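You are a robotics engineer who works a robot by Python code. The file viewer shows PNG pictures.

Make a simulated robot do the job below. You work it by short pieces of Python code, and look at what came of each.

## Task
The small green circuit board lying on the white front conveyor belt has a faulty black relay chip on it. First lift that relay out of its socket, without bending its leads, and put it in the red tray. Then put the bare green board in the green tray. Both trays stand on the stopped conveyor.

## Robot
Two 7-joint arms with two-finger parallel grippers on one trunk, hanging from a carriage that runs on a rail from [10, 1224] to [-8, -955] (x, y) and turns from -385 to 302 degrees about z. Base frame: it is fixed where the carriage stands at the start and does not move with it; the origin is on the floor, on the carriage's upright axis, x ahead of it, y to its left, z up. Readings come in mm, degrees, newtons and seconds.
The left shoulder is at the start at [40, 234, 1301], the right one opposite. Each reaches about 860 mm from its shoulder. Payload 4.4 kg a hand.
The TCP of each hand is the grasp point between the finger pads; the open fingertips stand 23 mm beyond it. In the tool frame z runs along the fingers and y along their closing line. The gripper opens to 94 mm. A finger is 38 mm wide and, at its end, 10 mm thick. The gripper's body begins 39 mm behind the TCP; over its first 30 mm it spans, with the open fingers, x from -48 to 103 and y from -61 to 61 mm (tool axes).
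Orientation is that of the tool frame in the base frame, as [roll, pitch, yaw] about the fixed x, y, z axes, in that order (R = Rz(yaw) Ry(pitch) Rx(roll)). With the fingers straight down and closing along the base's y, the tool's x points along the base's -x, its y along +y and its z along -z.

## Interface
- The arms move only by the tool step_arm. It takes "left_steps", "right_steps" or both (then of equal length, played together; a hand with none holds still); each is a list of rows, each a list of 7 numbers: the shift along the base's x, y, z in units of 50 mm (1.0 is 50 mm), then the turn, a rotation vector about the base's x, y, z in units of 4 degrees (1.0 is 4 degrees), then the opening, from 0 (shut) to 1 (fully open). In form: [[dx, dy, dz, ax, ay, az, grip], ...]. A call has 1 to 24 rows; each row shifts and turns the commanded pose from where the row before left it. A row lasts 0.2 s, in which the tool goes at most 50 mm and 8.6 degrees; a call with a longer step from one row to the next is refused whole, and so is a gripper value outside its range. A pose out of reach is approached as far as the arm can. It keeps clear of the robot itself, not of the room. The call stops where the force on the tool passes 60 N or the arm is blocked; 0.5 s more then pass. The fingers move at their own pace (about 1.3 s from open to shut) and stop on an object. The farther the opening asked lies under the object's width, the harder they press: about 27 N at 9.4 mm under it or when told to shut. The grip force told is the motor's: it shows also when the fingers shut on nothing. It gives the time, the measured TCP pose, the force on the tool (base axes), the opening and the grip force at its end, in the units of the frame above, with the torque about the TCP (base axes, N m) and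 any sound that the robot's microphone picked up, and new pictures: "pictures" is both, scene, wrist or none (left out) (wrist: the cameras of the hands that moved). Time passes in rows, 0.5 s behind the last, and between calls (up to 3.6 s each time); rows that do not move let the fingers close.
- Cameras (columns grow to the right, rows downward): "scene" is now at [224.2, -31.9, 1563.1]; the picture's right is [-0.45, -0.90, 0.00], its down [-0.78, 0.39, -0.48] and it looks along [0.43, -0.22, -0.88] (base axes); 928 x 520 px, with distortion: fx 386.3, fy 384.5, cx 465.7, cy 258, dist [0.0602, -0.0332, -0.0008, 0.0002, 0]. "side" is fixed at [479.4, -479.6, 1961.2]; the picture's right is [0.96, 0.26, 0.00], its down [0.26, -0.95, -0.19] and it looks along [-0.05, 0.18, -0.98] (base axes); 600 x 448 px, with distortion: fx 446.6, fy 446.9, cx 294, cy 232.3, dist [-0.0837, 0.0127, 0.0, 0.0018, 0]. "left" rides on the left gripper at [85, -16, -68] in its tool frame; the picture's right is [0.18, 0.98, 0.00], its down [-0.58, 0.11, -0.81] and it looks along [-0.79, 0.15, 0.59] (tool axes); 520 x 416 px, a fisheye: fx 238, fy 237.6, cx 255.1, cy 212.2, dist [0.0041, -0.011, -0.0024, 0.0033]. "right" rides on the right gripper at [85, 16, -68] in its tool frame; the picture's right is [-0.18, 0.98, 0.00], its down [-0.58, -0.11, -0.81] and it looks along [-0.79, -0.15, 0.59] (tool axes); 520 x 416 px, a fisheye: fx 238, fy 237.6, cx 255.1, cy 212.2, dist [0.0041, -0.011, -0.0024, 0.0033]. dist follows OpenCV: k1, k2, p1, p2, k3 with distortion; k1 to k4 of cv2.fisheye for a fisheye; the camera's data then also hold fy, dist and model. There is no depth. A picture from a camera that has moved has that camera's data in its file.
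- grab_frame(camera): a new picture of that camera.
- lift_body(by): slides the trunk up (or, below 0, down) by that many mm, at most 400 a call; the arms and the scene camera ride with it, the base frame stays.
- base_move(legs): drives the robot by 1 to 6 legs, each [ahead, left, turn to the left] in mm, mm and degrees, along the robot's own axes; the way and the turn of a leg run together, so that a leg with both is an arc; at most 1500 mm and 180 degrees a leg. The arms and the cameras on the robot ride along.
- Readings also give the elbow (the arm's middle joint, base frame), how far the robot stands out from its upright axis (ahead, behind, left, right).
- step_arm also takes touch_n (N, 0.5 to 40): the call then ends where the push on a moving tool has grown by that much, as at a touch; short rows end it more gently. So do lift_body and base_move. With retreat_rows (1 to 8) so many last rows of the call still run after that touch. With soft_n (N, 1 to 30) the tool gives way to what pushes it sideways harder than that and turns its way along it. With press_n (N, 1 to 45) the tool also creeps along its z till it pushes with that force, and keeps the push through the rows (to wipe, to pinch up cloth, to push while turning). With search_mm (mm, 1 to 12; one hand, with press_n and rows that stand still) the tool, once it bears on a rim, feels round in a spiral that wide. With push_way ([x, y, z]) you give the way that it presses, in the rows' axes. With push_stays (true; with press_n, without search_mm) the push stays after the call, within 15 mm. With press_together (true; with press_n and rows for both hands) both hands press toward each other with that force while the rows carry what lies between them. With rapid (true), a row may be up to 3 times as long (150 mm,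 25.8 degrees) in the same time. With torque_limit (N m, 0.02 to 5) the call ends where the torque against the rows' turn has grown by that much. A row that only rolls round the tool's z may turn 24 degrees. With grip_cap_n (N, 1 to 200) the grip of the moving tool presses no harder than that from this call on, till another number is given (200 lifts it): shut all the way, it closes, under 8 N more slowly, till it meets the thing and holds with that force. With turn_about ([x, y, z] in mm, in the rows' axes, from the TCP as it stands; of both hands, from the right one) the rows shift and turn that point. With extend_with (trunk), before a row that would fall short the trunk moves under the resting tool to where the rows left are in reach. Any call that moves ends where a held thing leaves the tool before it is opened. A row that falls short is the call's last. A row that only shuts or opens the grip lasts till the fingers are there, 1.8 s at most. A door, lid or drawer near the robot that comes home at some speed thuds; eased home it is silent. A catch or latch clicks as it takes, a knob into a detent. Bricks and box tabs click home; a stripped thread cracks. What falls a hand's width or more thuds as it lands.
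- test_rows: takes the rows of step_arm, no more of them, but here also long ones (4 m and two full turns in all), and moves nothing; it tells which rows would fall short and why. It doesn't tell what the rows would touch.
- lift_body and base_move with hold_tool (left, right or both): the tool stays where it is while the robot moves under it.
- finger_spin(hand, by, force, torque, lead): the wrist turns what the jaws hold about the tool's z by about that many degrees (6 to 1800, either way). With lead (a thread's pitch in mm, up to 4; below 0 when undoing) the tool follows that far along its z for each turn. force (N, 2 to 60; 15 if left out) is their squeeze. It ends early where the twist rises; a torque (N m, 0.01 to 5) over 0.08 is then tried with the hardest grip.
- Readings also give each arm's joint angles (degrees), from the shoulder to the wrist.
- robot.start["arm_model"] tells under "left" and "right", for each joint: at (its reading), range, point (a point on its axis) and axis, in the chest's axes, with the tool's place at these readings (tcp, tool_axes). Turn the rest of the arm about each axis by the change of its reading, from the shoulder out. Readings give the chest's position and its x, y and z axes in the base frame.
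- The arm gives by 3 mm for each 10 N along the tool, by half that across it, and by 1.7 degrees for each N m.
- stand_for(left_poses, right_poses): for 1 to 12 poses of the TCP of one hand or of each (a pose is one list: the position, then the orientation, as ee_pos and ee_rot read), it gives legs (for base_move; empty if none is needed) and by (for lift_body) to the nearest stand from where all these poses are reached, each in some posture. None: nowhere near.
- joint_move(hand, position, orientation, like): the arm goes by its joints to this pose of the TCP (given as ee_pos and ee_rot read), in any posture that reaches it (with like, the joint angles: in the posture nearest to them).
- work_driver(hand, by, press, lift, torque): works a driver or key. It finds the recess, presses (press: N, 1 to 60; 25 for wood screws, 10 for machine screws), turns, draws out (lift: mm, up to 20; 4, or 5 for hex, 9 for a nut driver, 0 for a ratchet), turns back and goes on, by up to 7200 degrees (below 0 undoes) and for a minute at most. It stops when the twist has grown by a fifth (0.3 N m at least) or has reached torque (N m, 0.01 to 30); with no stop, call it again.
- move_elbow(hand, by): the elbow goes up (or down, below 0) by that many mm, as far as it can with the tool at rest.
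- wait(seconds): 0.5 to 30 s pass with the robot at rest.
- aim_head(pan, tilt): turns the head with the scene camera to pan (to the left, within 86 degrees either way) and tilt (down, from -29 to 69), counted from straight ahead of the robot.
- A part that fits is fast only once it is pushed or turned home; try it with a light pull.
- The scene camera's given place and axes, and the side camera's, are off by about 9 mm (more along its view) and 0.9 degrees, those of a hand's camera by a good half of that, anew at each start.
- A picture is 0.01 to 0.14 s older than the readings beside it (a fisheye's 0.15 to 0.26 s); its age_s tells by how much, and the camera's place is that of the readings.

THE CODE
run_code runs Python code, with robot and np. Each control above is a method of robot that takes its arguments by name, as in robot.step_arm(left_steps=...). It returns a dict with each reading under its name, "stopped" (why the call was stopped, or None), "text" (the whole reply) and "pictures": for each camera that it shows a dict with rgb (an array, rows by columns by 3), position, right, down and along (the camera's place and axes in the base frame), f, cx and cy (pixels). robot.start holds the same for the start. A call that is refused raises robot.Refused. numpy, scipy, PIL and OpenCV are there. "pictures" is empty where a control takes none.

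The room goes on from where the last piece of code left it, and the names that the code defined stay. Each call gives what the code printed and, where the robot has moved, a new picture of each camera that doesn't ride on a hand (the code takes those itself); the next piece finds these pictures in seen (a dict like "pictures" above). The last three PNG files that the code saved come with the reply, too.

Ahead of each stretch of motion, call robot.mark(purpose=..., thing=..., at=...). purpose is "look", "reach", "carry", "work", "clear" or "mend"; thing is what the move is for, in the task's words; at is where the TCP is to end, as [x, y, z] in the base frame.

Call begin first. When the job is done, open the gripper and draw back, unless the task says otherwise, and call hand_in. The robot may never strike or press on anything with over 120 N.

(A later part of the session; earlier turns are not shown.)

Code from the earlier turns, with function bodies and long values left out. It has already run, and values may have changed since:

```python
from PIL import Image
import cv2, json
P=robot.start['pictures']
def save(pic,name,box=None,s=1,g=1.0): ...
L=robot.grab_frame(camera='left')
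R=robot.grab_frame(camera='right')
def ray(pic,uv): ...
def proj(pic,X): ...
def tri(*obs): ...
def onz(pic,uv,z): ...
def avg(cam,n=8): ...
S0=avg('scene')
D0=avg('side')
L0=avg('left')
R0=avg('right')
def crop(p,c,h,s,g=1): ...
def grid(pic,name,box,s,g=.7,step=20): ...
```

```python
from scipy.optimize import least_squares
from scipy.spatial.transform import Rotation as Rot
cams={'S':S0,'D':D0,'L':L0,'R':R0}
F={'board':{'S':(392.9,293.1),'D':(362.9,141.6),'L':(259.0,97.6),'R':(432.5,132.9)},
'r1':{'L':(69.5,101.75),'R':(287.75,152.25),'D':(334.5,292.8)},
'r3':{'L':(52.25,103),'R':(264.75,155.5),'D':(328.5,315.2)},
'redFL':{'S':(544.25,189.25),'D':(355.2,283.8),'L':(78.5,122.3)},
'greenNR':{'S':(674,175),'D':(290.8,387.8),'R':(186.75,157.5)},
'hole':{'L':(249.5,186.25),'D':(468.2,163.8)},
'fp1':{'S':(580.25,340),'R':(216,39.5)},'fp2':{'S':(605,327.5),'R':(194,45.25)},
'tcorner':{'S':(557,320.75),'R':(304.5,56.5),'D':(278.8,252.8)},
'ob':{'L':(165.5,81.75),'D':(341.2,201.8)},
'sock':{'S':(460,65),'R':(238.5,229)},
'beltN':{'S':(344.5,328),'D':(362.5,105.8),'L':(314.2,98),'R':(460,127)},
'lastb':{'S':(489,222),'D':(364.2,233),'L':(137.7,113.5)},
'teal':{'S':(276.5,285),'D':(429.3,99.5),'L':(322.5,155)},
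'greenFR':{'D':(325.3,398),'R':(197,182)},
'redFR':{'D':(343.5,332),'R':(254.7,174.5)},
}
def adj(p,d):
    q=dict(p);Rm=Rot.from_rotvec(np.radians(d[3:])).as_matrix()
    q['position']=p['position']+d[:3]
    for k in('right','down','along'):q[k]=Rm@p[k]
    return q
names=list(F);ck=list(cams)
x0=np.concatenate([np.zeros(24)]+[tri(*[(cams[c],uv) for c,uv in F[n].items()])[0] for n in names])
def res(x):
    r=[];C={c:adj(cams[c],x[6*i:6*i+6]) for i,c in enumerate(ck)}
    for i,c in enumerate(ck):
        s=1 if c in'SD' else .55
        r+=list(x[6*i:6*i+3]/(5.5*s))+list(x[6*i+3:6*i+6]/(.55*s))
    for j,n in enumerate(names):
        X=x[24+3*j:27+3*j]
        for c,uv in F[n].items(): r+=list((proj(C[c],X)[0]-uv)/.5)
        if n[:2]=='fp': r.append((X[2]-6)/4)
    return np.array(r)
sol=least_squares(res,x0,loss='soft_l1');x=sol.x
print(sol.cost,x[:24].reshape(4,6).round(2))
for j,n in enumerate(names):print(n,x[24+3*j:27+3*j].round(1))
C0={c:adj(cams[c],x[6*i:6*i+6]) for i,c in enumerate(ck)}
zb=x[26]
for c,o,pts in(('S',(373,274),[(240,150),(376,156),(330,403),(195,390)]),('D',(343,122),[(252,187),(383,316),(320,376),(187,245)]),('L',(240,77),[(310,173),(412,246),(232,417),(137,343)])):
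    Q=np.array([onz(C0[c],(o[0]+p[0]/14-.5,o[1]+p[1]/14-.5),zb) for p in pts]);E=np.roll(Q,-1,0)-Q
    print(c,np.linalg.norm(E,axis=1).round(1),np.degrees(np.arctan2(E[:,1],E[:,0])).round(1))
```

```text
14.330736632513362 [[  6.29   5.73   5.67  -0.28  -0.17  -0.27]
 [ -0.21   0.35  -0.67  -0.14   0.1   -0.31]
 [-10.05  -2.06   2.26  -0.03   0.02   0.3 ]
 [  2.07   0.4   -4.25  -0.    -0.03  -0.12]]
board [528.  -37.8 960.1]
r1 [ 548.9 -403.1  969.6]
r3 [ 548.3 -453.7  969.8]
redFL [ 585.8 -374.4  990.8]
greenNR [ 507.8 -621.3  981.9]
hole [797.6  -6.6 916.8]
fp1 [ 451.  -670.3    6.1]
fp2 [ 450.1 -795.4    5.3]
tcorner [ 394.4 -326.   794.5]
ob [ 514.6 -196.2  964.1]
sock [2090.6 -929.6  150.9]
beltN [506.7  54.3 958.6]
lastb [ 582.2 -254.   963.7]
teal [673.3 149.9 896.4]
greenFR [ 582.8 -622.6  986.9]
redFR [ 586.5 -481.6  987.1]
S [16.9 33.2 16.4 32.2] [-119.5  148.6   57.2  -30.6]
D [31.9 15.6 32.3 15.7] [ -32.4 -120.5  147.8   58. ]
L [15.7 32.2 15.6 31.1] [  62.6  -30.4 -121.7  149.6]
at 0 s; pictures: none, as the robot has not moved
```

```python
def az(c,uv):
    o,d=ray(C0[c],uv);return o[:2].round(1),round(np.degrees(np.arctan2(d[1],d[0])),2)
for c,pts in (('S',[(540,283),(560,225),(590,150),(557,314),(622,212),(716,61)]),('R',[(306,68),(331,125),(325,57),(368,113)]),('L',[(133,33),(72,74),(50,46),(110,15)]),('D',[(231,2),(261,155),(279,250),(321,2),(303,230)])):
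    print(c,[az(c,p) for p in pts])
# lamp clamp and rod
for z in (1400,1500,1550,1600,1650): print(z,onz(C0['D'],(278,172),z),onz(C0['D'],(187,352),z),onz(C0['D'],(227,400),z),onz(C0['D'],(200,342),z),onz(C0['D'],(165,424),z),onz(C0['D'],(142,376),z))
print('post2',onz(C0['D'],(451,293),795),onz(C0['D'],(467,275),795))
AM=robot.start['arm_model']
def fk(hand,q,chest=None):
    m=AM[hand];T=np.eye(4);pts=[];axs=[]
    for i in range(7):
        p=np.array(m['point'][i]);a=np.array(m['axis'][i]);a=a/np.linalg.norm(a)
        pts.append(T[:3,:3]@p+T[:3,3]);axs.append(T[:3,:3]@a)
        Rm=Rot.from_rotvec(a*np.radians(q[i]-m['at'][i])).as_matrix()
        A=np.eye(4);A[:3,:3]=Rm;A[:3,3]=p-Rm@p;T=T@A
    tcp=T[:3,:3]@np.array(m['tcp'])+T[:3,3];Rt=T[:3,:3]@np.array(m['tool_axes']).T
    pts=np.array(pts);axs=np.array(axs)
    if chest is not None:
        cp,cR=chest;pts=pts@cR.T+cp;tcp=cR@tcp+cp;Rt=cR@Rt;axs=axs@cR.T
    return tcp,Rt,pts,axs
print(fk('left',AM['left']['at']))
for yaw in(149,-121):
    print(robot.stand_for(left_poses=[[528,-38,985,180,0,yaw]])['text'])
    print(robot.test_rows(left_steps=[[83/50,23/50,-274/50,0,0,(((yaw-180)+180)%360-180)/4,.4]])['text'])
print(robot.stand_for(left_poses=[[547,-430,995,180,0,149]])['text'])
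print(robot.stand_for(left_poses=[[547,-568,995,180,0,149]])['text'])
```

```text
S [(array([230.5, -26.2]), np.float64(-50.96)), (array([230.5, -26.2]), np.float64(-50.27)), (array([230.5, -26.2]), np.float64(-50.39)), (array([230.5, -26.2]), np.float64(-60.06)), (array([230.5, -26.2]), np.float64(-60.97)), (array([230.5, -26.2]), np.float64(-61.13))]
R [(array([ 212.1, -412.2]), np.float64(22.17)), (array([ 212.1, -412.2]), np.float64(20.63)), (array([ 212.1, -412.2]), np.float64(36.13)), (array([ 212.1, -412.2]), np.float64(35.9))]
L [(array([350.3, -78.7]), np.float64(-66.03)), (array([350.3, -78.7]), np.float64(-65.24)), (array([350.3, -78.7]), np.float64(-77.76)), (array([350.3, -78.7]), np.float64(-79.08))]
D [(array([ 479.2, -479.3]), np.float64(116.72)), (array([ 479.2, -479.3]), np.float64(116.96)), (array([ 479.2, -479.3]), np.float64(118.37)), (array([ 479.2, -479.3]), np.float64(100.19)), (array([ 479.2, -479.3]), np.float64(99.73))]
1400 [ 408.7 -302.5 1400. ] [ 361.4 -553.7 1400. ] [ 424.9 -595.2 1400. ] [ 373.5 -537.8 1400. ] [ 360.1 -642.9 1400. ] [ 315.9 -596.6 1400. ]
1500 [ 421.3 -334.  1500. ] [ 382.4 -540.4 1500. ] [ 434.6 -574.5 1500. ] [ 392.4 -527.4 1500. ] [ 381.4 -613.7 1500. ] [ 345.1 -575.7 1500. ]
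1550 [ 427.6 -349.8 1550. ] [ 392.9 -533.8 1550. ] [ 439.4 -564.2 1550. ] [ 401.8 -522.2 1550. ] [ 392.  -599.1 1550. ] [ 359.6 -565.2 1550. ]
1600 [ 433.9 -365.5 1600. ] [ 403.5 -527.2 1600. ] [ 444.3 -553.8 1600. ] [ 411.2 -516.9 1600. ] [ 402.6 -584.5 1600. ] [ 374.2 -554.7 1600. ]
1650 [ 440.2 -381.3 1650. ] [ 414.  -520.5 1650. ] [ 449.1 -543.5 1650. ] [ 420.6 -511.7 1650. ] [ 413.2 -569.9 1650. ] [ 388.7 -544.3 1650. ]
post2 [ 856.5 -312.6  795. ] [ 888.7 -255.5  795. ]
(array([444.7, -60.4, -41.7]), array([[-1.e+00, -2.e-04,  0.e+00],
       [-2.e-04,  1.e+00,  0.e+00],
       [ 0.e+00,  0.e+00, -1.e+00]]), array([[ 40. , 161.4,   0. ],
       [ 40. , 234.4,   0. ],
       [151.7, 243. ,  -9. ],
       [415.4, 234.9, -17. ],
       [446. , 140. ,  26.2],
       [444.7, -60.4, 120.3],
       [444.7, -60.4,  65.3]]), array([[ 0.        , -1.        ,  0.        ],
       [ 0.08070309,  0.        ,  0.99673819],
       [-0.99378395, -0.07689876,  0.0804987 ],
       [-0.04040118, -0.4247124 , -0.90442641],
       [ 0.00599963,  0.90504475, -0.42527404],
       [-0.99997756,  0.00669985,  0.        ],
       [ 0.        ,  0.        ,  1.        ]]))
legs: []
by: -100.0
every row is in reach
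legs: []
by: -100.0
every row is in reach
legs: [[-3.1, -368.6, 0.0], [0.0, 0.0, -15.0]]
by: 0.0
legs: [[-3.2, -383.2, 0.0], [0.0, 0.0, -30.0]]
by: 0.0
at 0 s; pictures: scene, side
```

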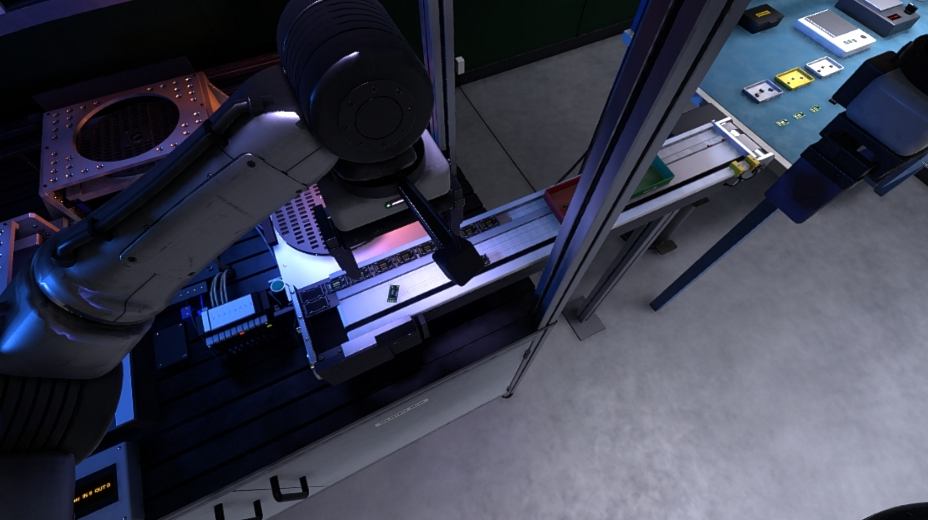

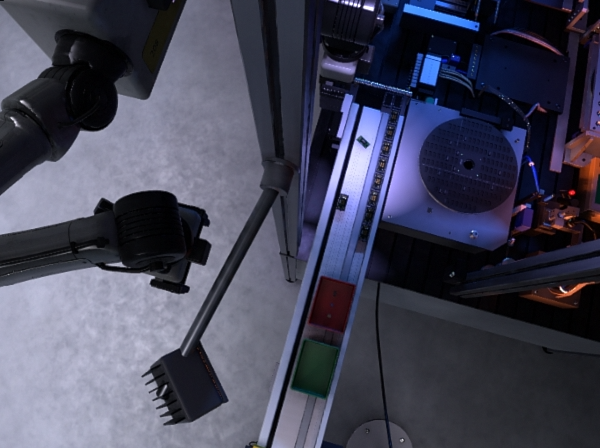

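```python
st=dict(robot.start)
def Rm_(rpy): return Rot.from_euler('xyz',rpy,degrees=True)
grip={'left':1.0,'right':1.0}
def mkrows(hand,pos,rpy,g=None,n=None,ease=True,frm=None,vmax=42,wmax=7.5):
    p0=np.array(st[hand+'_ee_pos']) if frm is None else np.array(frm[0]);R0_=Rm_(st[hand+'_ee_rot'] if frm is None else frm[1])
    d=np.array(pos,float)-p0
    w=np.zeros(3) if rpy is None else (Rm_(rpy)*R0_.inv()).as_rotvec(degrees=True)
    k=1.5 if ease else 1
    if n is None: n=int(max(2,np.ceil(k*np.linalg.norm(d)/vmax),np.ceil(k*np.linalg.norm(w)/wmax)))
    t=np.linspace(0,1,n+1);s=3*t**2-2*t**3 if ease else t
    g0=grip[hand];g=g0 if g is None else g
    return [list(d*(s[i+1]-s[i])/50)+list(w*(s[i+1]-s[i])/4)+[float(g0+(g-g0)*t[i+1])] for i in range(n)]
def show(r,hand='left'):
    print('stopped:',r['stopped'],'t',r.get('t'))
    print({k:v for k,v in r.items() if k.startswith(hand) or k in('robot x, y, heading','chest position','sound')})
def run(hand,rows,**kw):
    r=robot.step_arm(**{hand+'_steps':[[float(a) for a in q] for q in rows]},**kw)
    st.update(r);grip[hand]=rows[-1][6];show(r,hand);return r
views=[]
def look(hand='left',n=8):
    p=avg(hand,n);p['tcp']=np.array(st[hand+'_ee_pos']);p['rpy']=np.array(st[hand+'_ee_rot']);p['open']=st[hand+'_opening'];views.append(p);return p
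L0.update(tcp=np.array(st['left_ee_pos']),rpy=np.array(st['left_ee_rot']),open=93.8);views.append(L0)
rows=mkrows('left',[522,-39,1050],[180,0,152],g=.34)
print(robot.test_rows(left_steps=rows))
robot.mark(purpose='reach',thing='black relay chip',at=[528,-38,985])
r=run('left',rows);print(r['text'])
L1=look();grid(L1,'l.png',(0,0,520,416),2,g=.9)
c=proj(L1,[528,-38,960])[0].astype(int);print(c)
grid(L1,'z.png',(c[0]-45,c[1]-45,c[0]+45,c[1]+45),12,g=1,step=10)
```

```text
{'stopped': None, 'text': 'every row is in reach', 'every row is in reach': '', 'pictures': {}}
stopped: None t 2.0
{'left_ee_pos': [521.2, -38.7, 1050.3], 'left_ee_rot': [179.9, -0.1, 152.2], 'left_wrist_force': [-0.4, -0.3, 0.5], 'left_torque': [0.02, 0.01, 0.01], 'left_opening': 32.2, 'left_grip_force': 0.0, 'left_joint angles': [78.2, 9.8, -88.1, 84.9, 78.4, -89.0, 47.1], 'left_elbow': [407.7, 267.5, 1225.8], "left joints allow a turn about the tool's z of": [220.0, -140.0], 'robot x, y, heading': [-0.7, 1.4, -0.0], 'chest position': [-0.1, 0.4, 1301.4]}
t: 2.0
left_ee_pos: [521.2, -38.7, 1050.3]
left_ee_rot: [179.9, -0.1, 152.2]
left_wrist_force: [-0.4, -0.3, 0.5]
left_torque: [0.02, 0.01, 0.01]
left_opening: 32.2
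left_grip_force: 0.0
left_joint angles: [78.2, 9.8, -88.1, 84.9, 78.4, -89.0, 47.1]
left_elbow: [407.7, 267.5, 1225.8]
right_ee_pos: [296.2, -428.9, 1307.9]
right_ee_rot: [-180.0, 0.1, 180.0]
right_wrist_force: [-0.3, -1.3, 0.5]
right_torque: [0.01, -0.01, -0.01]
right_opening: 93.9
right_grip_force: 0.0
right_joint angles: [22.9, 120.4, -9.5, 128.6, 121.7, -84.6, 28.3]
right_elbow: [-5.3, -557.2, 1484.4]
left joints allow a turn about the tool's z of: [220.0, -140.0]
trunk travel left (down, up): [-438.0, 332.0]
robot x, y, heading: [-0.7, 1.4, -0.0]
stands out: [570.0, 94.0, 330.0, 643.0]
chest position: [-0.1, 0.4, 1301.4]
chest axes: [[1.0, 0.0, 0.0], [0.0, 1.0, 0.0], [0.0, 0.0, 1.0]]
head pan, tilt: [-26.4, 61.0]
[259 113]
at 2 s; pictures: scene, side, l.png, z.png
```

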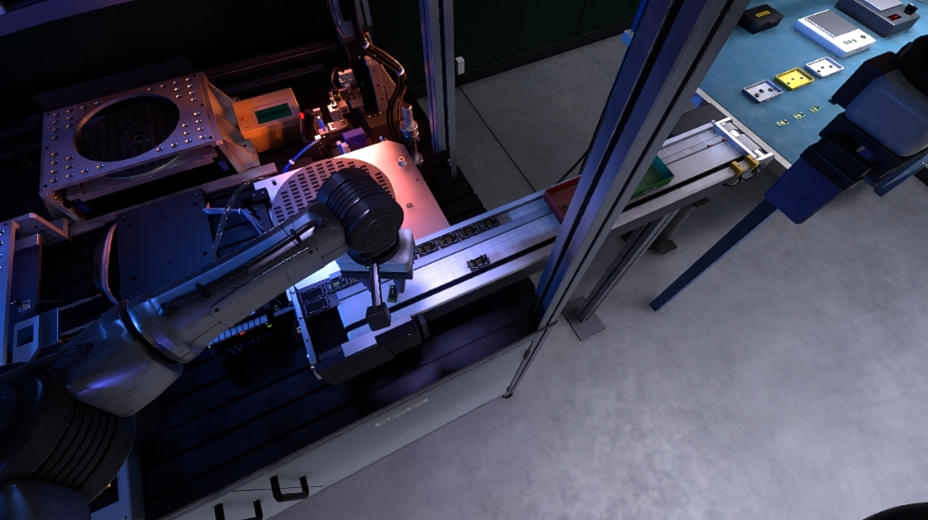

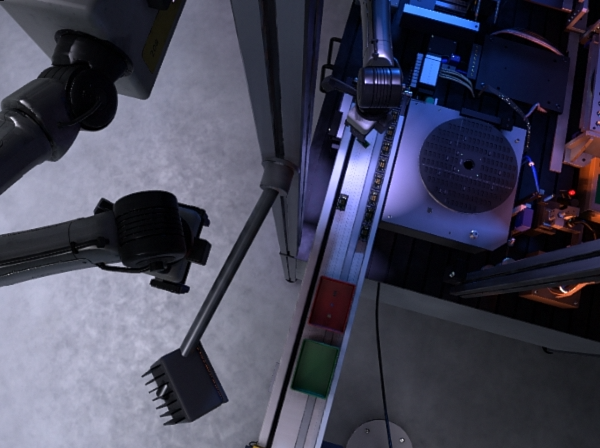

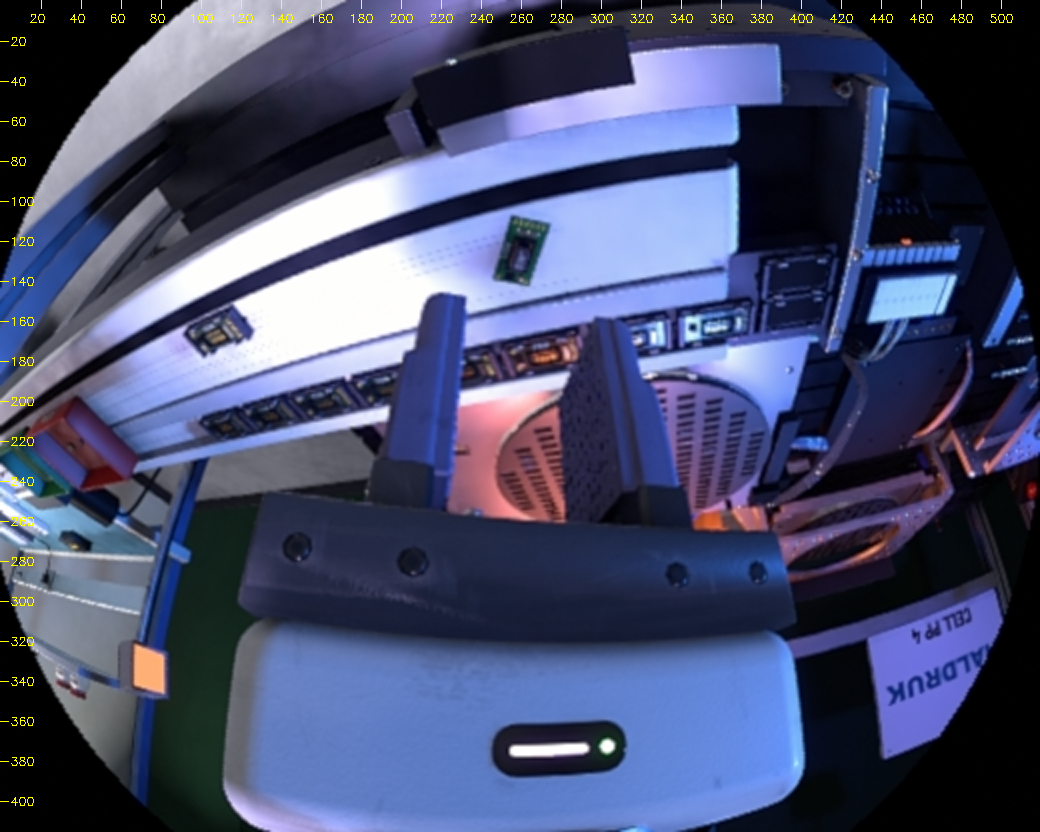

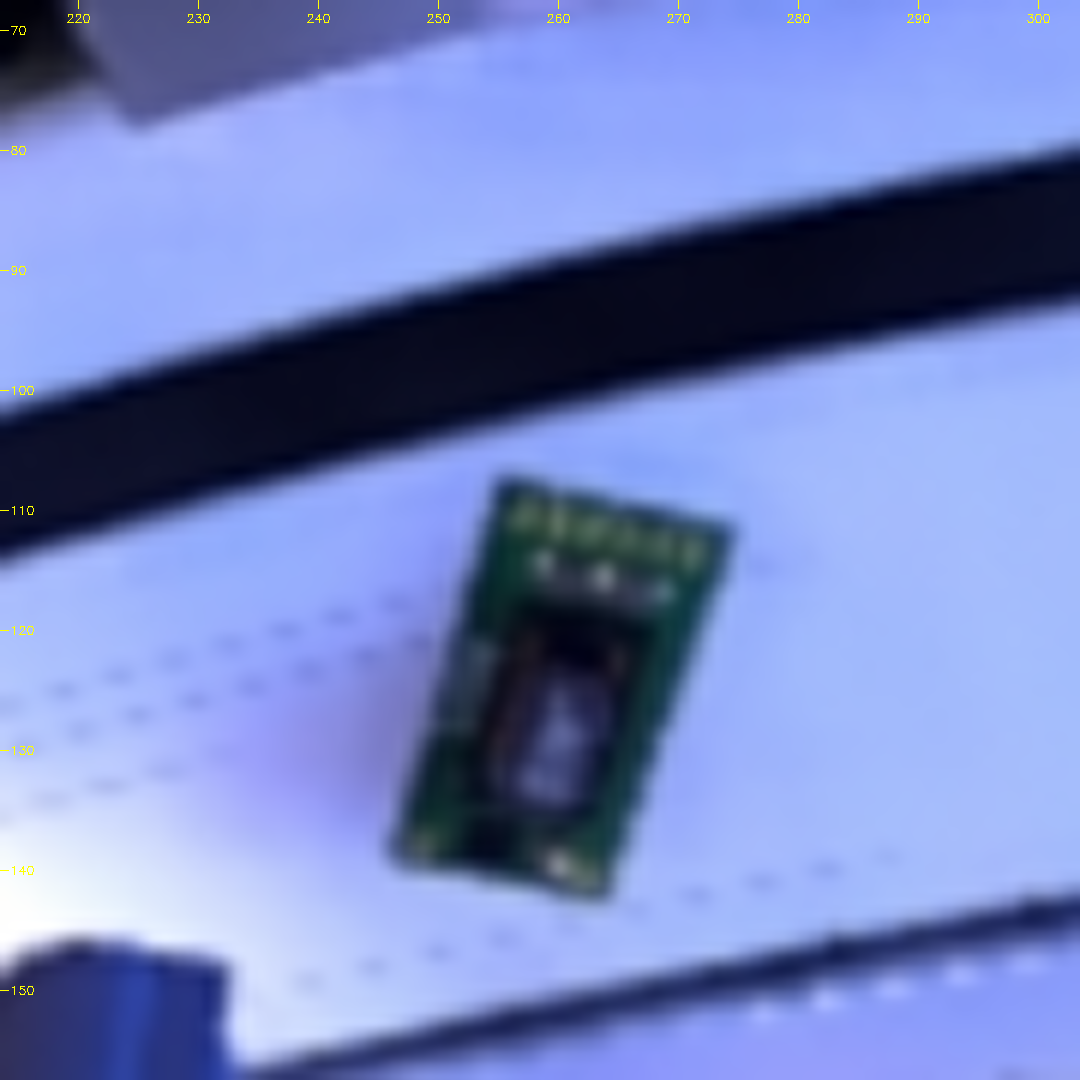

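```python
views.pop();L1=look(n=30);S1=avg('scene',12);D1=avg('side',12)
def rl(im,sig=.9,it=25):
    im=(np.clip(im,0,255)/255.)**2.2+1e-4;e=im.copy()
    for i in range(it):
        e=e*cv2.GaussianBlur(im/(cv2.GaussianBlur(e,(0,0),sig)+1e-6),(0,0),sig)
    return 255*np.clip(e,0,1)**(1/2.2)
grid(L1,'z.png',(238,102,283,147),22,g=.5,step=5)
grid(L1,'l.png',(170,130,360,290),6,g=.6,step=10)
grid(S1,'s.png',(320,220,440,340),8,g=.6,step=10)
print({k:v for k,v in L1.items() if k!='rgb'})
for p in views:
    Rt=Rm_(p['rpy']).as_matrix();print(Rt.T@(p['position']-p['tcp']),Rt.T@p['right'],Rt.T@p['along'])
```

```text
{'position': array([ 438.8,  -14.4, 1121.2]), 'right': array([0.2971, 0.9548, 0.0027]), 'down': array([ 0.5658, -0.1783,  0.805 ]), 'along': array([ 0.7692, -0.2378, -0.5932]), 'f': 238.0, 'cx': 255.1, 'cy': 212.2, 'fy': 237.6, 'dist': array([ 0.0041, -0.011 , -0.0024,  0.0033]), 'model': 'fisheye', 'age_s': 0.228, 'tcp': array([ 521.2,  -38.7, 1050.3]), 'rpy': array([ 1.799e+02, -1.000e-01,  1.522e+02]), 'open': 32.2}
[ 84.9 -15.4 -70.5] [ 0.1842  0.9829 -0.001 ] [-0.7927  0.1492  0.5911]
[ 84.34628322 -16.81142864 -70.78234507] [ 1.82501391e-01  9.83164045e-01 -6.65535690e-04] [-0.79236055  0.14735811  0.59207606]
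at 2 s; pictures: z.png, l.png, s.png
```

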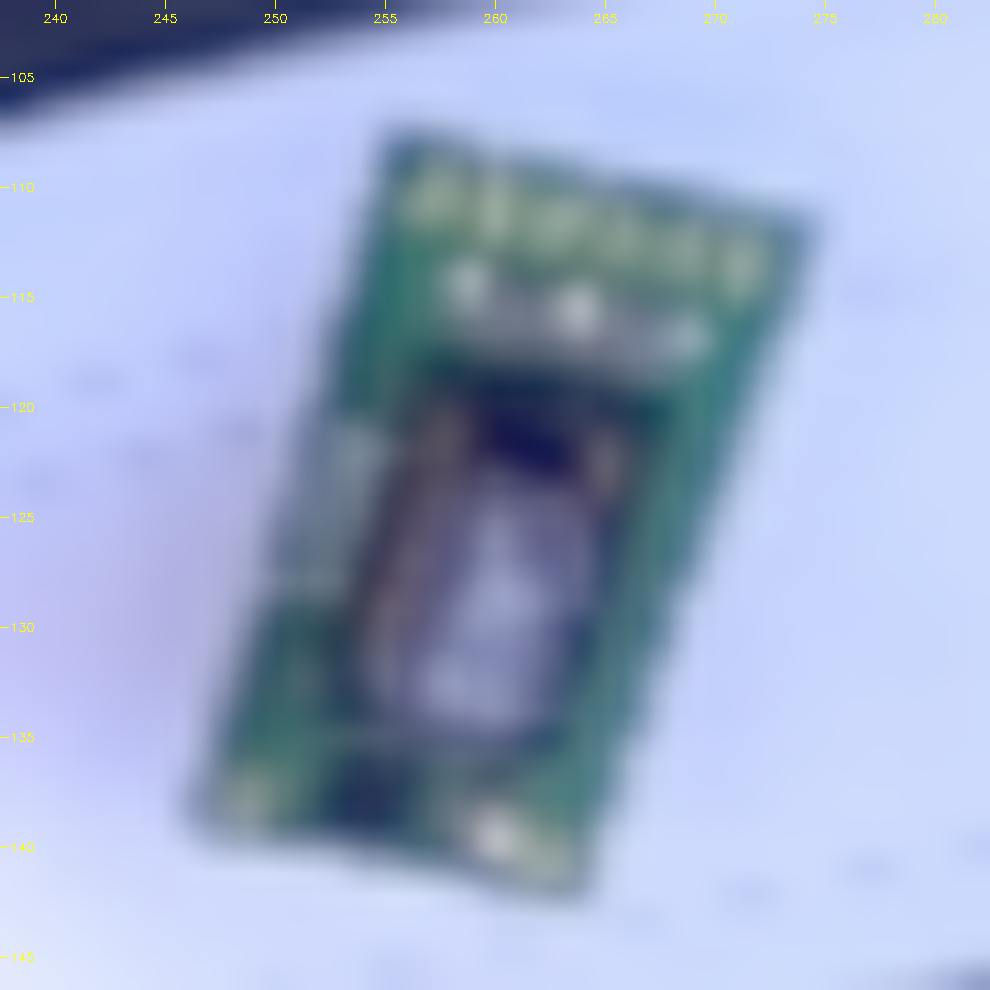

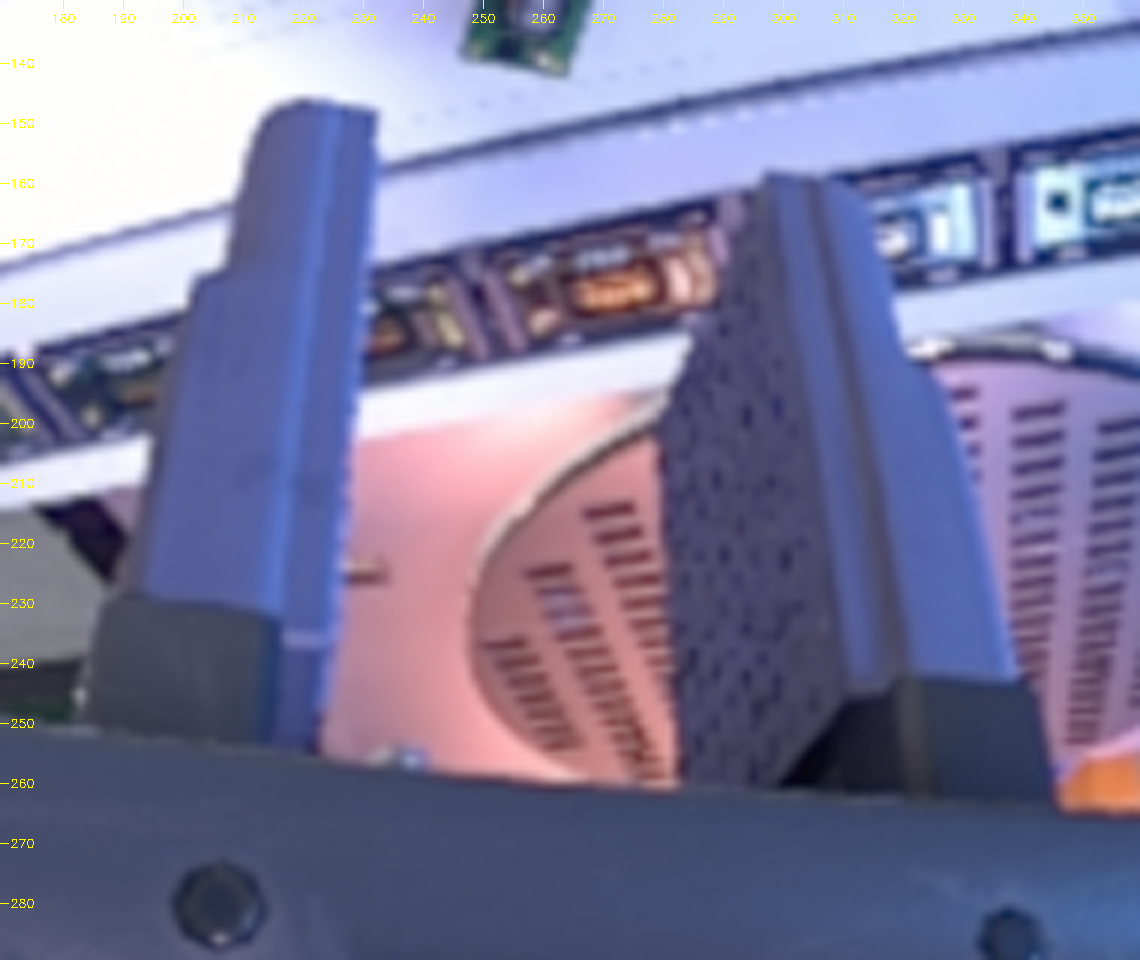

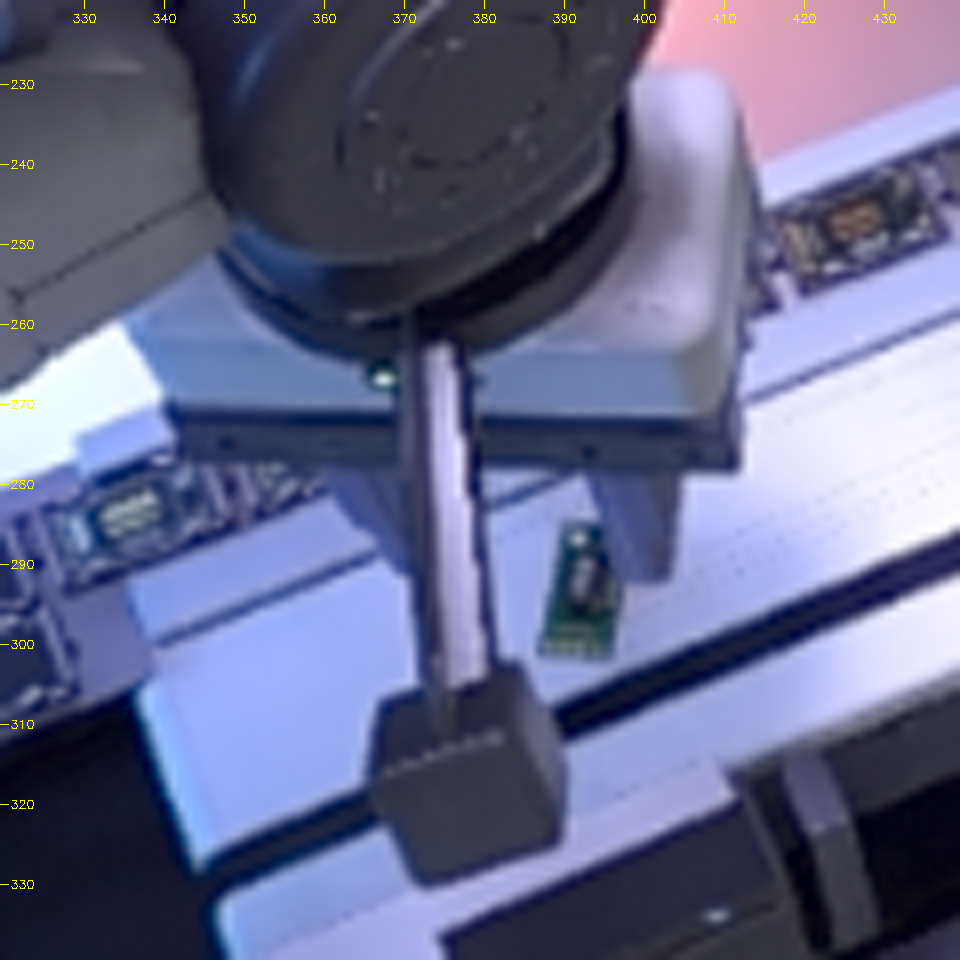

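```python
grid(L0,'l.png',(100,120,420,290),5,g=.6,step=10)
def ortho(p,z,xr,yr,res):
    xs=np.arange(xr[0],xr[1],res);ys=np.arange(yr[0],yr[1],res)
    Y,X=np.meshgrid(ys,xs);P=np.stack([X.ravel(),Y.ravel(),np.full(X.size,z)],1)
    uv=proj(p,P).reshape(X.shape+(2,)).astype(np.float32)
    return cv2.remap(p['rgb'].astype(np.float32),uv[...,0],uv[...,1],cv2.INTER_CUBIC)
def hadj(p,d):
    Rt=Rm_(p['rpy']).as_matrix();return adj(p,np.r_[Rt@d[:3],Rt@d[3:]])
hd=np.array([10,-2,-2,0,0,-.3])
ims=[ortho(hadj(p,hd),960,(440,680),(-320,180),.4) for p in (L0,L1)]
Image.fromarray(np.clip(np.vstack(ims),0,255).astype(np.uint8)).save('z.png')
grid(L1,'s.png',(60,0,500,260),4,g=.8,step=20)
```

```text
at 2 s; pictures: l.png, z.png, s.png
```

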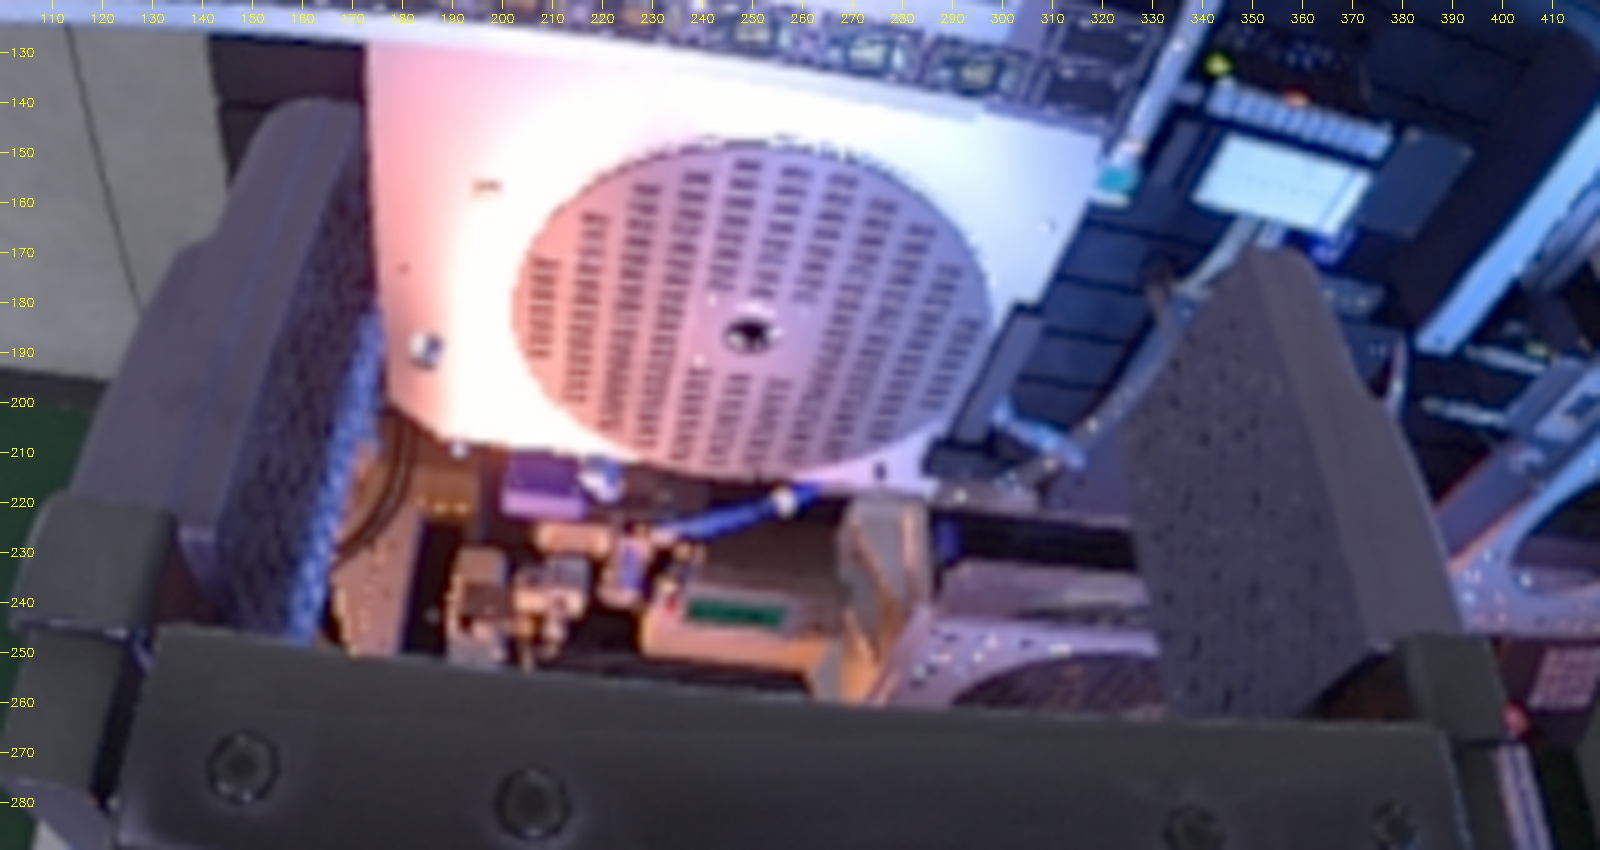

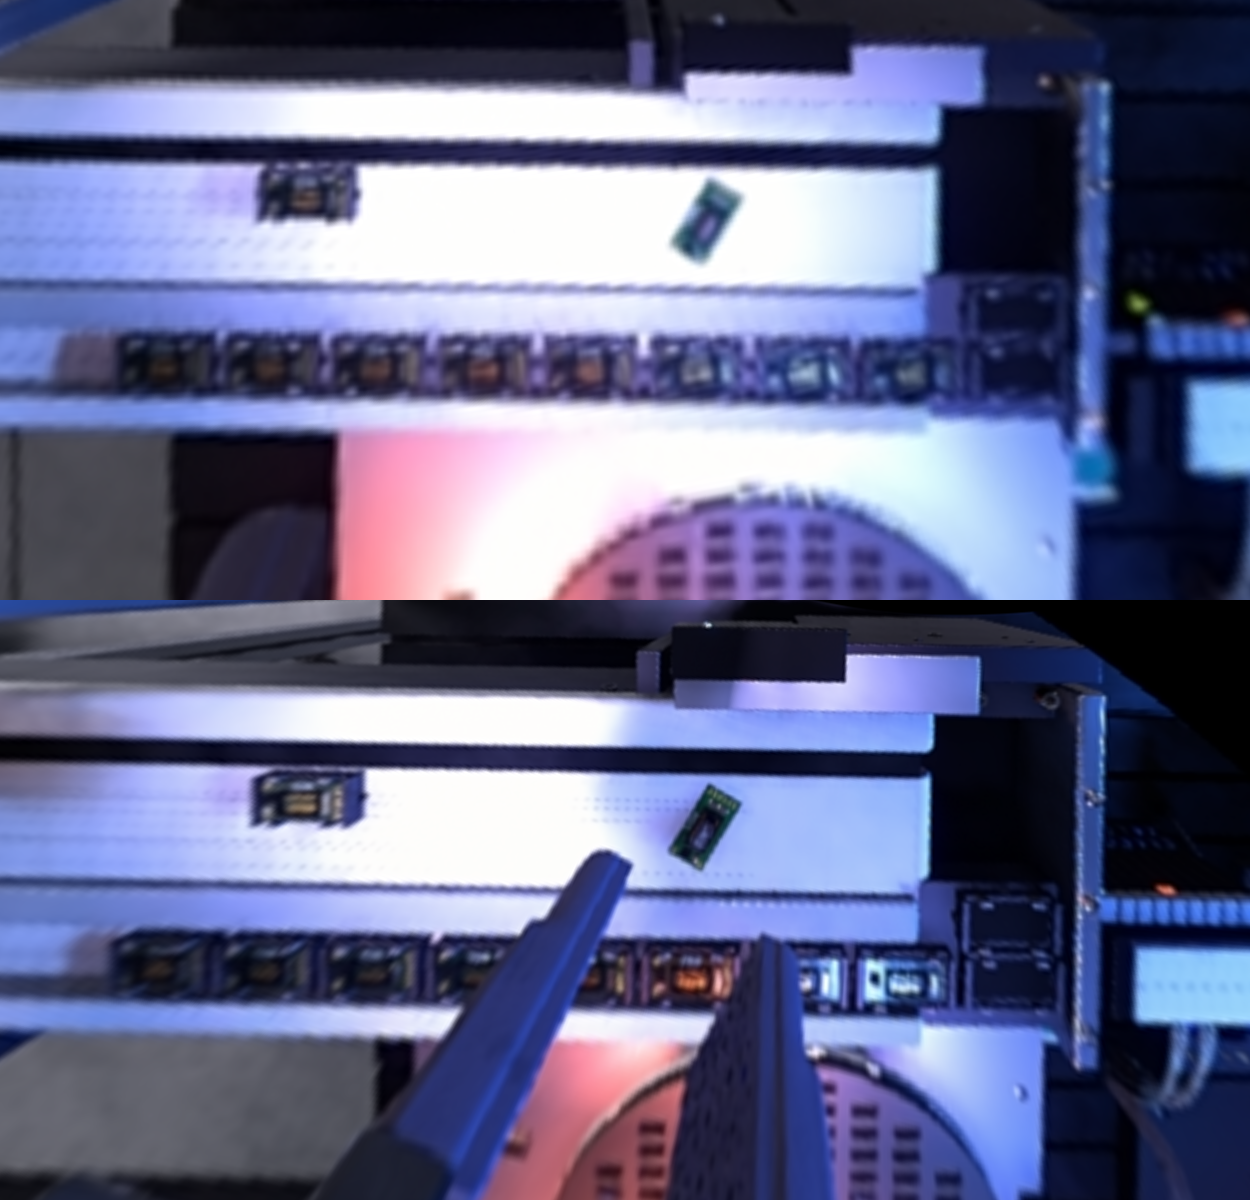

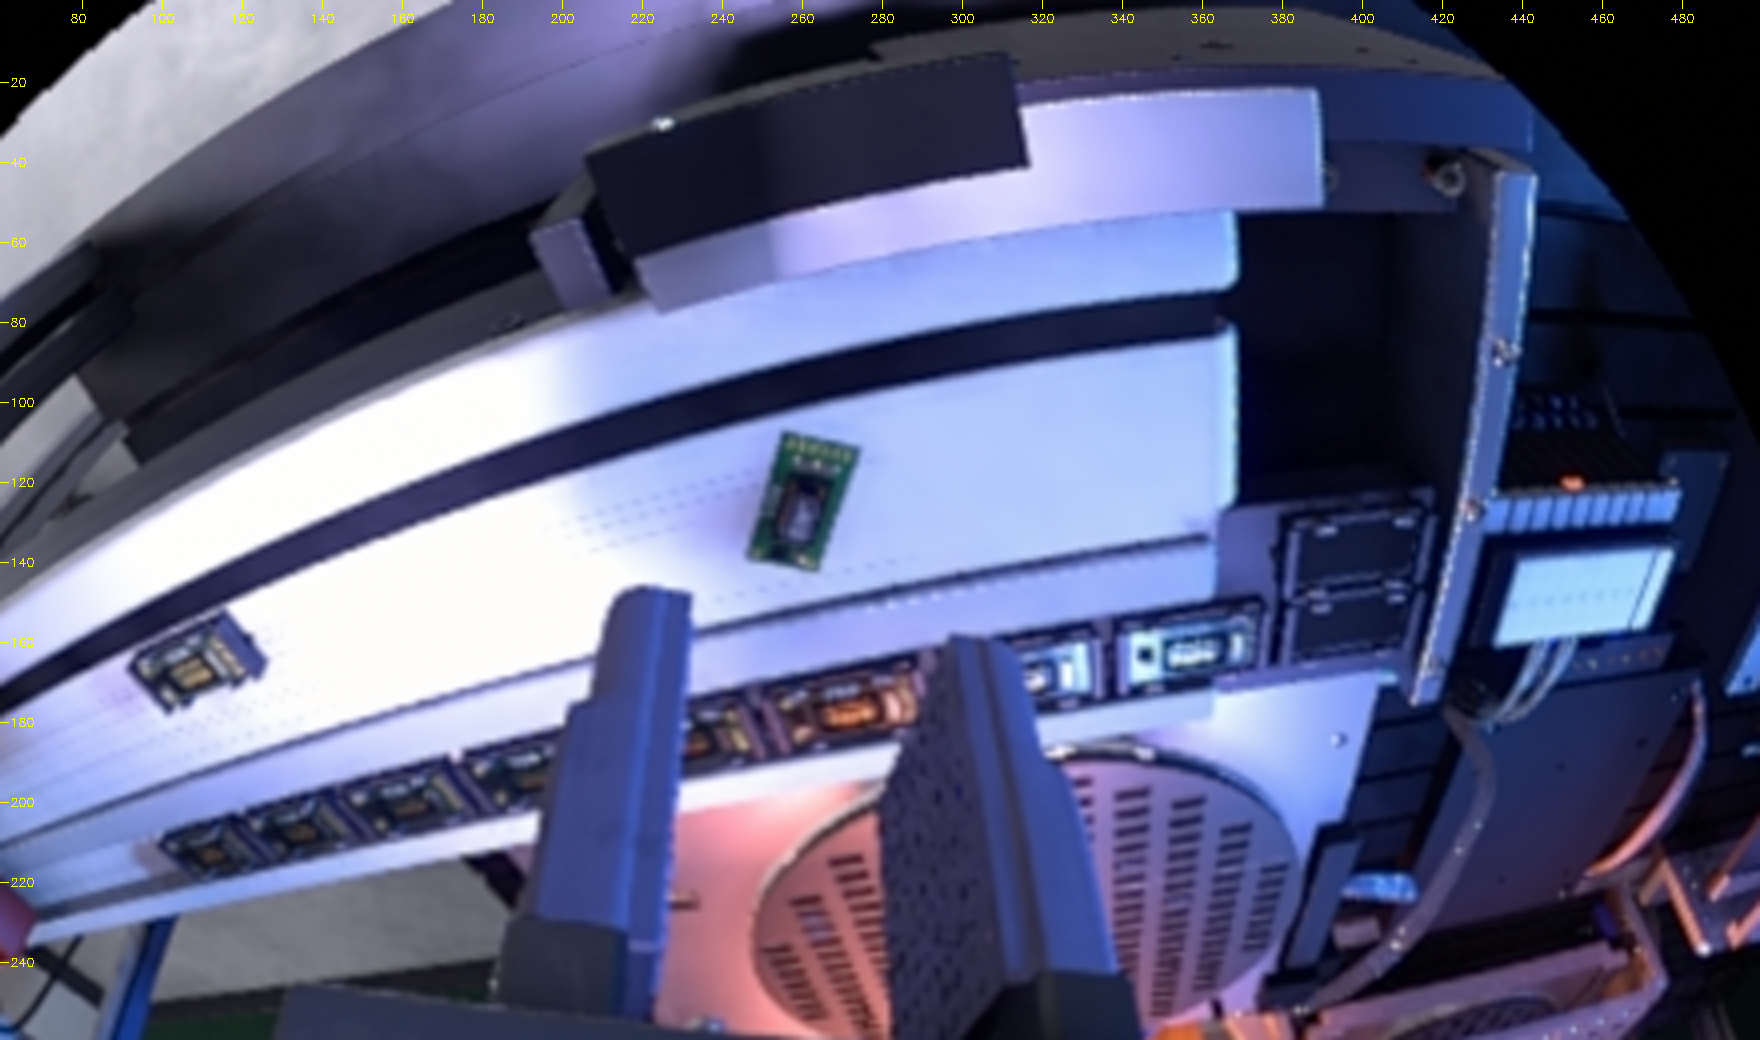

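```python
def o2p(p,c): return tuple(proj(hadj(p,hd),[440+c[1]*.4,-320+c[0]*.4,960])[0])
F2={k:dict(v) for k,v in F.items()}
for n,(a,b) in {'glint':((719,21),(707,25)),'bc':((851,72),(845,82)),'lp1':((984,47),(980,57)),'lp2':((983,104),(979,114)),'sb':((1098,186),(1091,198)),'ph':((1045,546),(1020,492)),'led':((1234,317),(1165,289)),'ob2':((307,199),(302,203)),'b1':((166,368),(160,372)),'b2':((271,368),(265,372)),'slot':((721,531),(762,488))}.items():
    if n!='slot':F2[n]={'L':o2p(L0,a),'L1':o2p(L1,b)}
bc1=np.array([(255,107),(274.6,111.2),(264.1,142.4),(245.8,139.2)])
F2['board']['L1']=(259.8,125.3)
F2['led']['S']=(241.7,332.8);F2['bc']['S']=(376,345);F2['lp1']['S']=(344.3,357);F2['ph']['S']=(284.3,265)
fing=[((232.5,147.3),1,-16.1),((297,158),1,16.1),((171.8,139.8),1,-46.9),((349,168.5),1,46.9),((279,201),-1,16.1),((323.7,207),-1,46.9),((176,183),-1,-46.9)]
cams2={'S':S0,'D':D0,'R':R0,'L':L0,'L1':L1}
TC=dict(L0);TC.update(position=np.array([84.7,-16,-70.6]),right=np.array([.1842,.9829,-.001]),along=np.array([-.7927,.1492,.5911]));TC['down']=np.cross(TC['along'],TC['right'])
def BA(F2,cams2,usef=True):
    names=list(F2);hk=[c for c in cams2 if c[0]=='L'];nh=len(hk);o=27+6*nh
    x0=np.concatenate([np.zeros(24),[17,23,0],np.zeros(6*nh)]+[tri(*[(cams2[c],uv) for c,uv in F2[n].items()])[0] for n in names])
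    def getC(x):
        C={c:adj(cams2[c],x[6*i:6*i+6]) for i,c in enumerate('SDR')}
        for i,c in enumerate(hk):C[c]=adj(hadj(cams2[c],x[18:24]),x[27+6*i:33+6*i])
        return C
    def res(x):
        r=[];C=getC(x)
        for i in range(4):
            s=1 if i<2 else .6
            r+=list(x[6*i:6*i+3]/(6*s))+list(x[6*i+3:6*i+6]/(.6*s))
        for i in range(nh): r+=list(x[27+6*i:30+6*i]/.3)+list(x[30+6*i:33+6*i]/.06)
        r+=[(x[24]-17)/3,(x[25]-22)/1.5,x[26]/.3]
        if usef:
            T=adj(TC,x[18:24])
            for uv,s,y in fing:r+=list((proj(T,[s*x[24],y+np.sign(y)*x[26],x[25]])[0]-uv)/(np.array([.5,.7]) if s>0 else np.array([.7,2])))
        for j,n in enumerate(names):
            X=x[o+3*j:o+3+3*j]
            for c,uv in F2[n].items(): r+=list((proj(C[c],X)[0]-uv)/.5)
            if n[:2]=='fp': r.append((X[2]-6)/4)
        return np.array(r)
    sol=least_squares(res,x0,loss='soft_l1',f_scale=1.5);x=sol.x
    sd=np.sqrt(np.diag(np.linalg.inv(sol.jac.T@sol.jac)))
    print(round(sol.cost,1),'\n',x[:24].reshape(4,6).round(2),x[24:27].round(2),'sd',sd[18:27].round(2))
    X={n:x[o+3*j:o+3+3*j] for j,n in enumerate(names)}
    print({n:X[n].round(1).tolist() for n in('board','r1','r3','redFL','redFR','greenNR','greenFR','tcorner','lp2','sb')},sd[o:o+3].round(2))
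    return x,getC(x),X
xa,Ca,Xa=BA(F2,cams2,False)
xb,Cb,Xb=BA(F2,cams2,True)
T=adj(TC,xb[18:24])
for uv,s,y in fing:print(uv,proj(T,[s*xb[24],y,xb[25]]).round(1),proj(TC,[s*19,y,23]).round(1))
Q=np.array([onz(Cb['L1'],p,Xb['board'][2]) for p in bc1]);E=np.roll(Q,-1,0)-Q
print(Q,np.linalg.norm(E,axis=1).round(1),np.degrees(np.arctan2(E[:,1],E[:,0])).round(1))
```

```text
47.6 
 [[ 5.81  6.5   6.47 -0.59 -0.12 -0.44]
 [-2.28 -2.37  1.08 -0.28  0.06 -0.45]
 [ 0.97 -1.85 -3.54 -0.33  0.03 -0.21]
 [13.98 -6.4  -1.44  0.13 -0.33 -0.37]] [17. 22.  0.] sd [2.72 2.86 2.91 0.24 0.27 0.28 3.   1.5  0.3 ]
{'board': [528.3, -41.4, 955.9], 'r1': [547.7, -408.3, 969.9], 'r3': [547.1, -459.0, 970.2], 'redFL': [584.9, -379.6, 991.0], 'redFR': [585.2, -487.0, 987.4], 'greenNR': [506.0, -626.4, 983.7], 'greenFR': [581.2, -628.0, 988.1], 'tcorner': [393.3, -331.4, 793.0], 'lp2': [478.1, 65.7, 965.8], 'sb': [514.3, 114.7, 958.3]} [2.81 2.51 3.81]
55.1 
 [[10.73  8.87  5.47 -0.89 -0.25 -0.5 ]
 [ 0.8  -0.84  2.25 -0.47 -0.13 -0.55]
 [ 5.68 -1.69 -2.89 -0.61 -0.11 -0.26]
 [ 7.55 -2.32 -0.11  0.74 -0.39 -0.2 ]] [17.93 21.91  0.43] sd [0.78 0.51 1.42 0.2  0.16 0.19 0.44 1.33 0.24]
{'board': [535.2, -42.6, 954.4], 'r1': [554.0, -410.4, 970.7], 'r3': [553.3, -461.0, 971.6], 'redFL': [591.4, -381.4, 991.6], 'redFR': [591.4, -489.0, 988.8], 'greenNR': [512.0, -628.3, 985.6], 'greenFR': [587.0, -630.1, 990.4], 'tcorner': [400.1, -333.9, 792.3], 'lp2': [486.7, 66.7, 959.3], 'sb': [522.4, 114.7, 953.8]} [1.58 0.79 2.81]
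(232.5, 147.3) [[233.6 147.4]] [[229. 133.]]
(297, 158) [[296.2 157.5]] [[294.6 143.2]]
(171.8, 139.8) [[172.7 140.4]] [[165.6 126.8]]
(349, 168.5) [[348.2 168.2]] [[348.9 154.6]]
(279, 201) [[278.2 200.3]] [[275.7 192.6]]
(323.7, 207) [[323.2 206.5]] [[322.3 198.9]]
(176, 183) [[176.4 187.4]] [[170.6 180.6]]
[[517.1 -41.2 954.4]
 [525.  -27.6 954.4]
 [553.1 -44.  954.4]
 [545.3 -58.1 954.4]] [15.7 32.5 16.1 32.9] [  59.8  -30.3 -119.   149.1]
at 2 s; pictures: none, as the robot has not moved
```

```python
print(onz(Cb['L1'],(260.2,129),961))
rows=mkrows('left',[535.5,-43,1008],[180,0,59.5],g=.24)
t=robot.test_rows(left_steps=rows)['text'];print(len(rows),t)
if t.startswith('every'):
    robot.mark(purpose='reach',thing='black relay chip',at=[535.5,-43,981])
    r=run('left',rows)
    L2=look(n=24);grid(L2,'l.png',(0,0,520,416),3,g=.8)
    c=proj(hadj(L2,xb[18:24]),[535,-42.6,955])[0];print(c);c=c.astype(int)
    grid(L2,'z.png',(c[0]-40,c[1]-30,c[0]+40,c[1]+40),16,g=.6,step=5)
```

```text
[534.3 -42.1 961. ]
19 every row is in reach
stopped: None t 6.0
{'left_ee_pos': [536.4, -41.6, 1009.0], 'left_ee_rot': [-179.9, -0.1, 59.6], 'left_wrist_force': [0.2, -0.2, 0.9], 'left_torque': [0.01, -0.01, -0.01], 'left_opening': 22.9, 'left_grip_force': 0.1, 'left_joint angles': [78.5, 7.8, -94.9, 78.6, 80.1, -81.7, -48.6], 'left_elbow': [407.4, 255.3, 1224.7], "left joints allow a turn about the tool's z of": [120.0, -240.0], 'robot x, y, heading': [-0.7, 1.4, -0.0], 'chest position': [-0.1, 0.4, 1301.2]}
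[259.51820834 144.57452282]
at 6 s; pictures: scene, side, l.png, z.png
```

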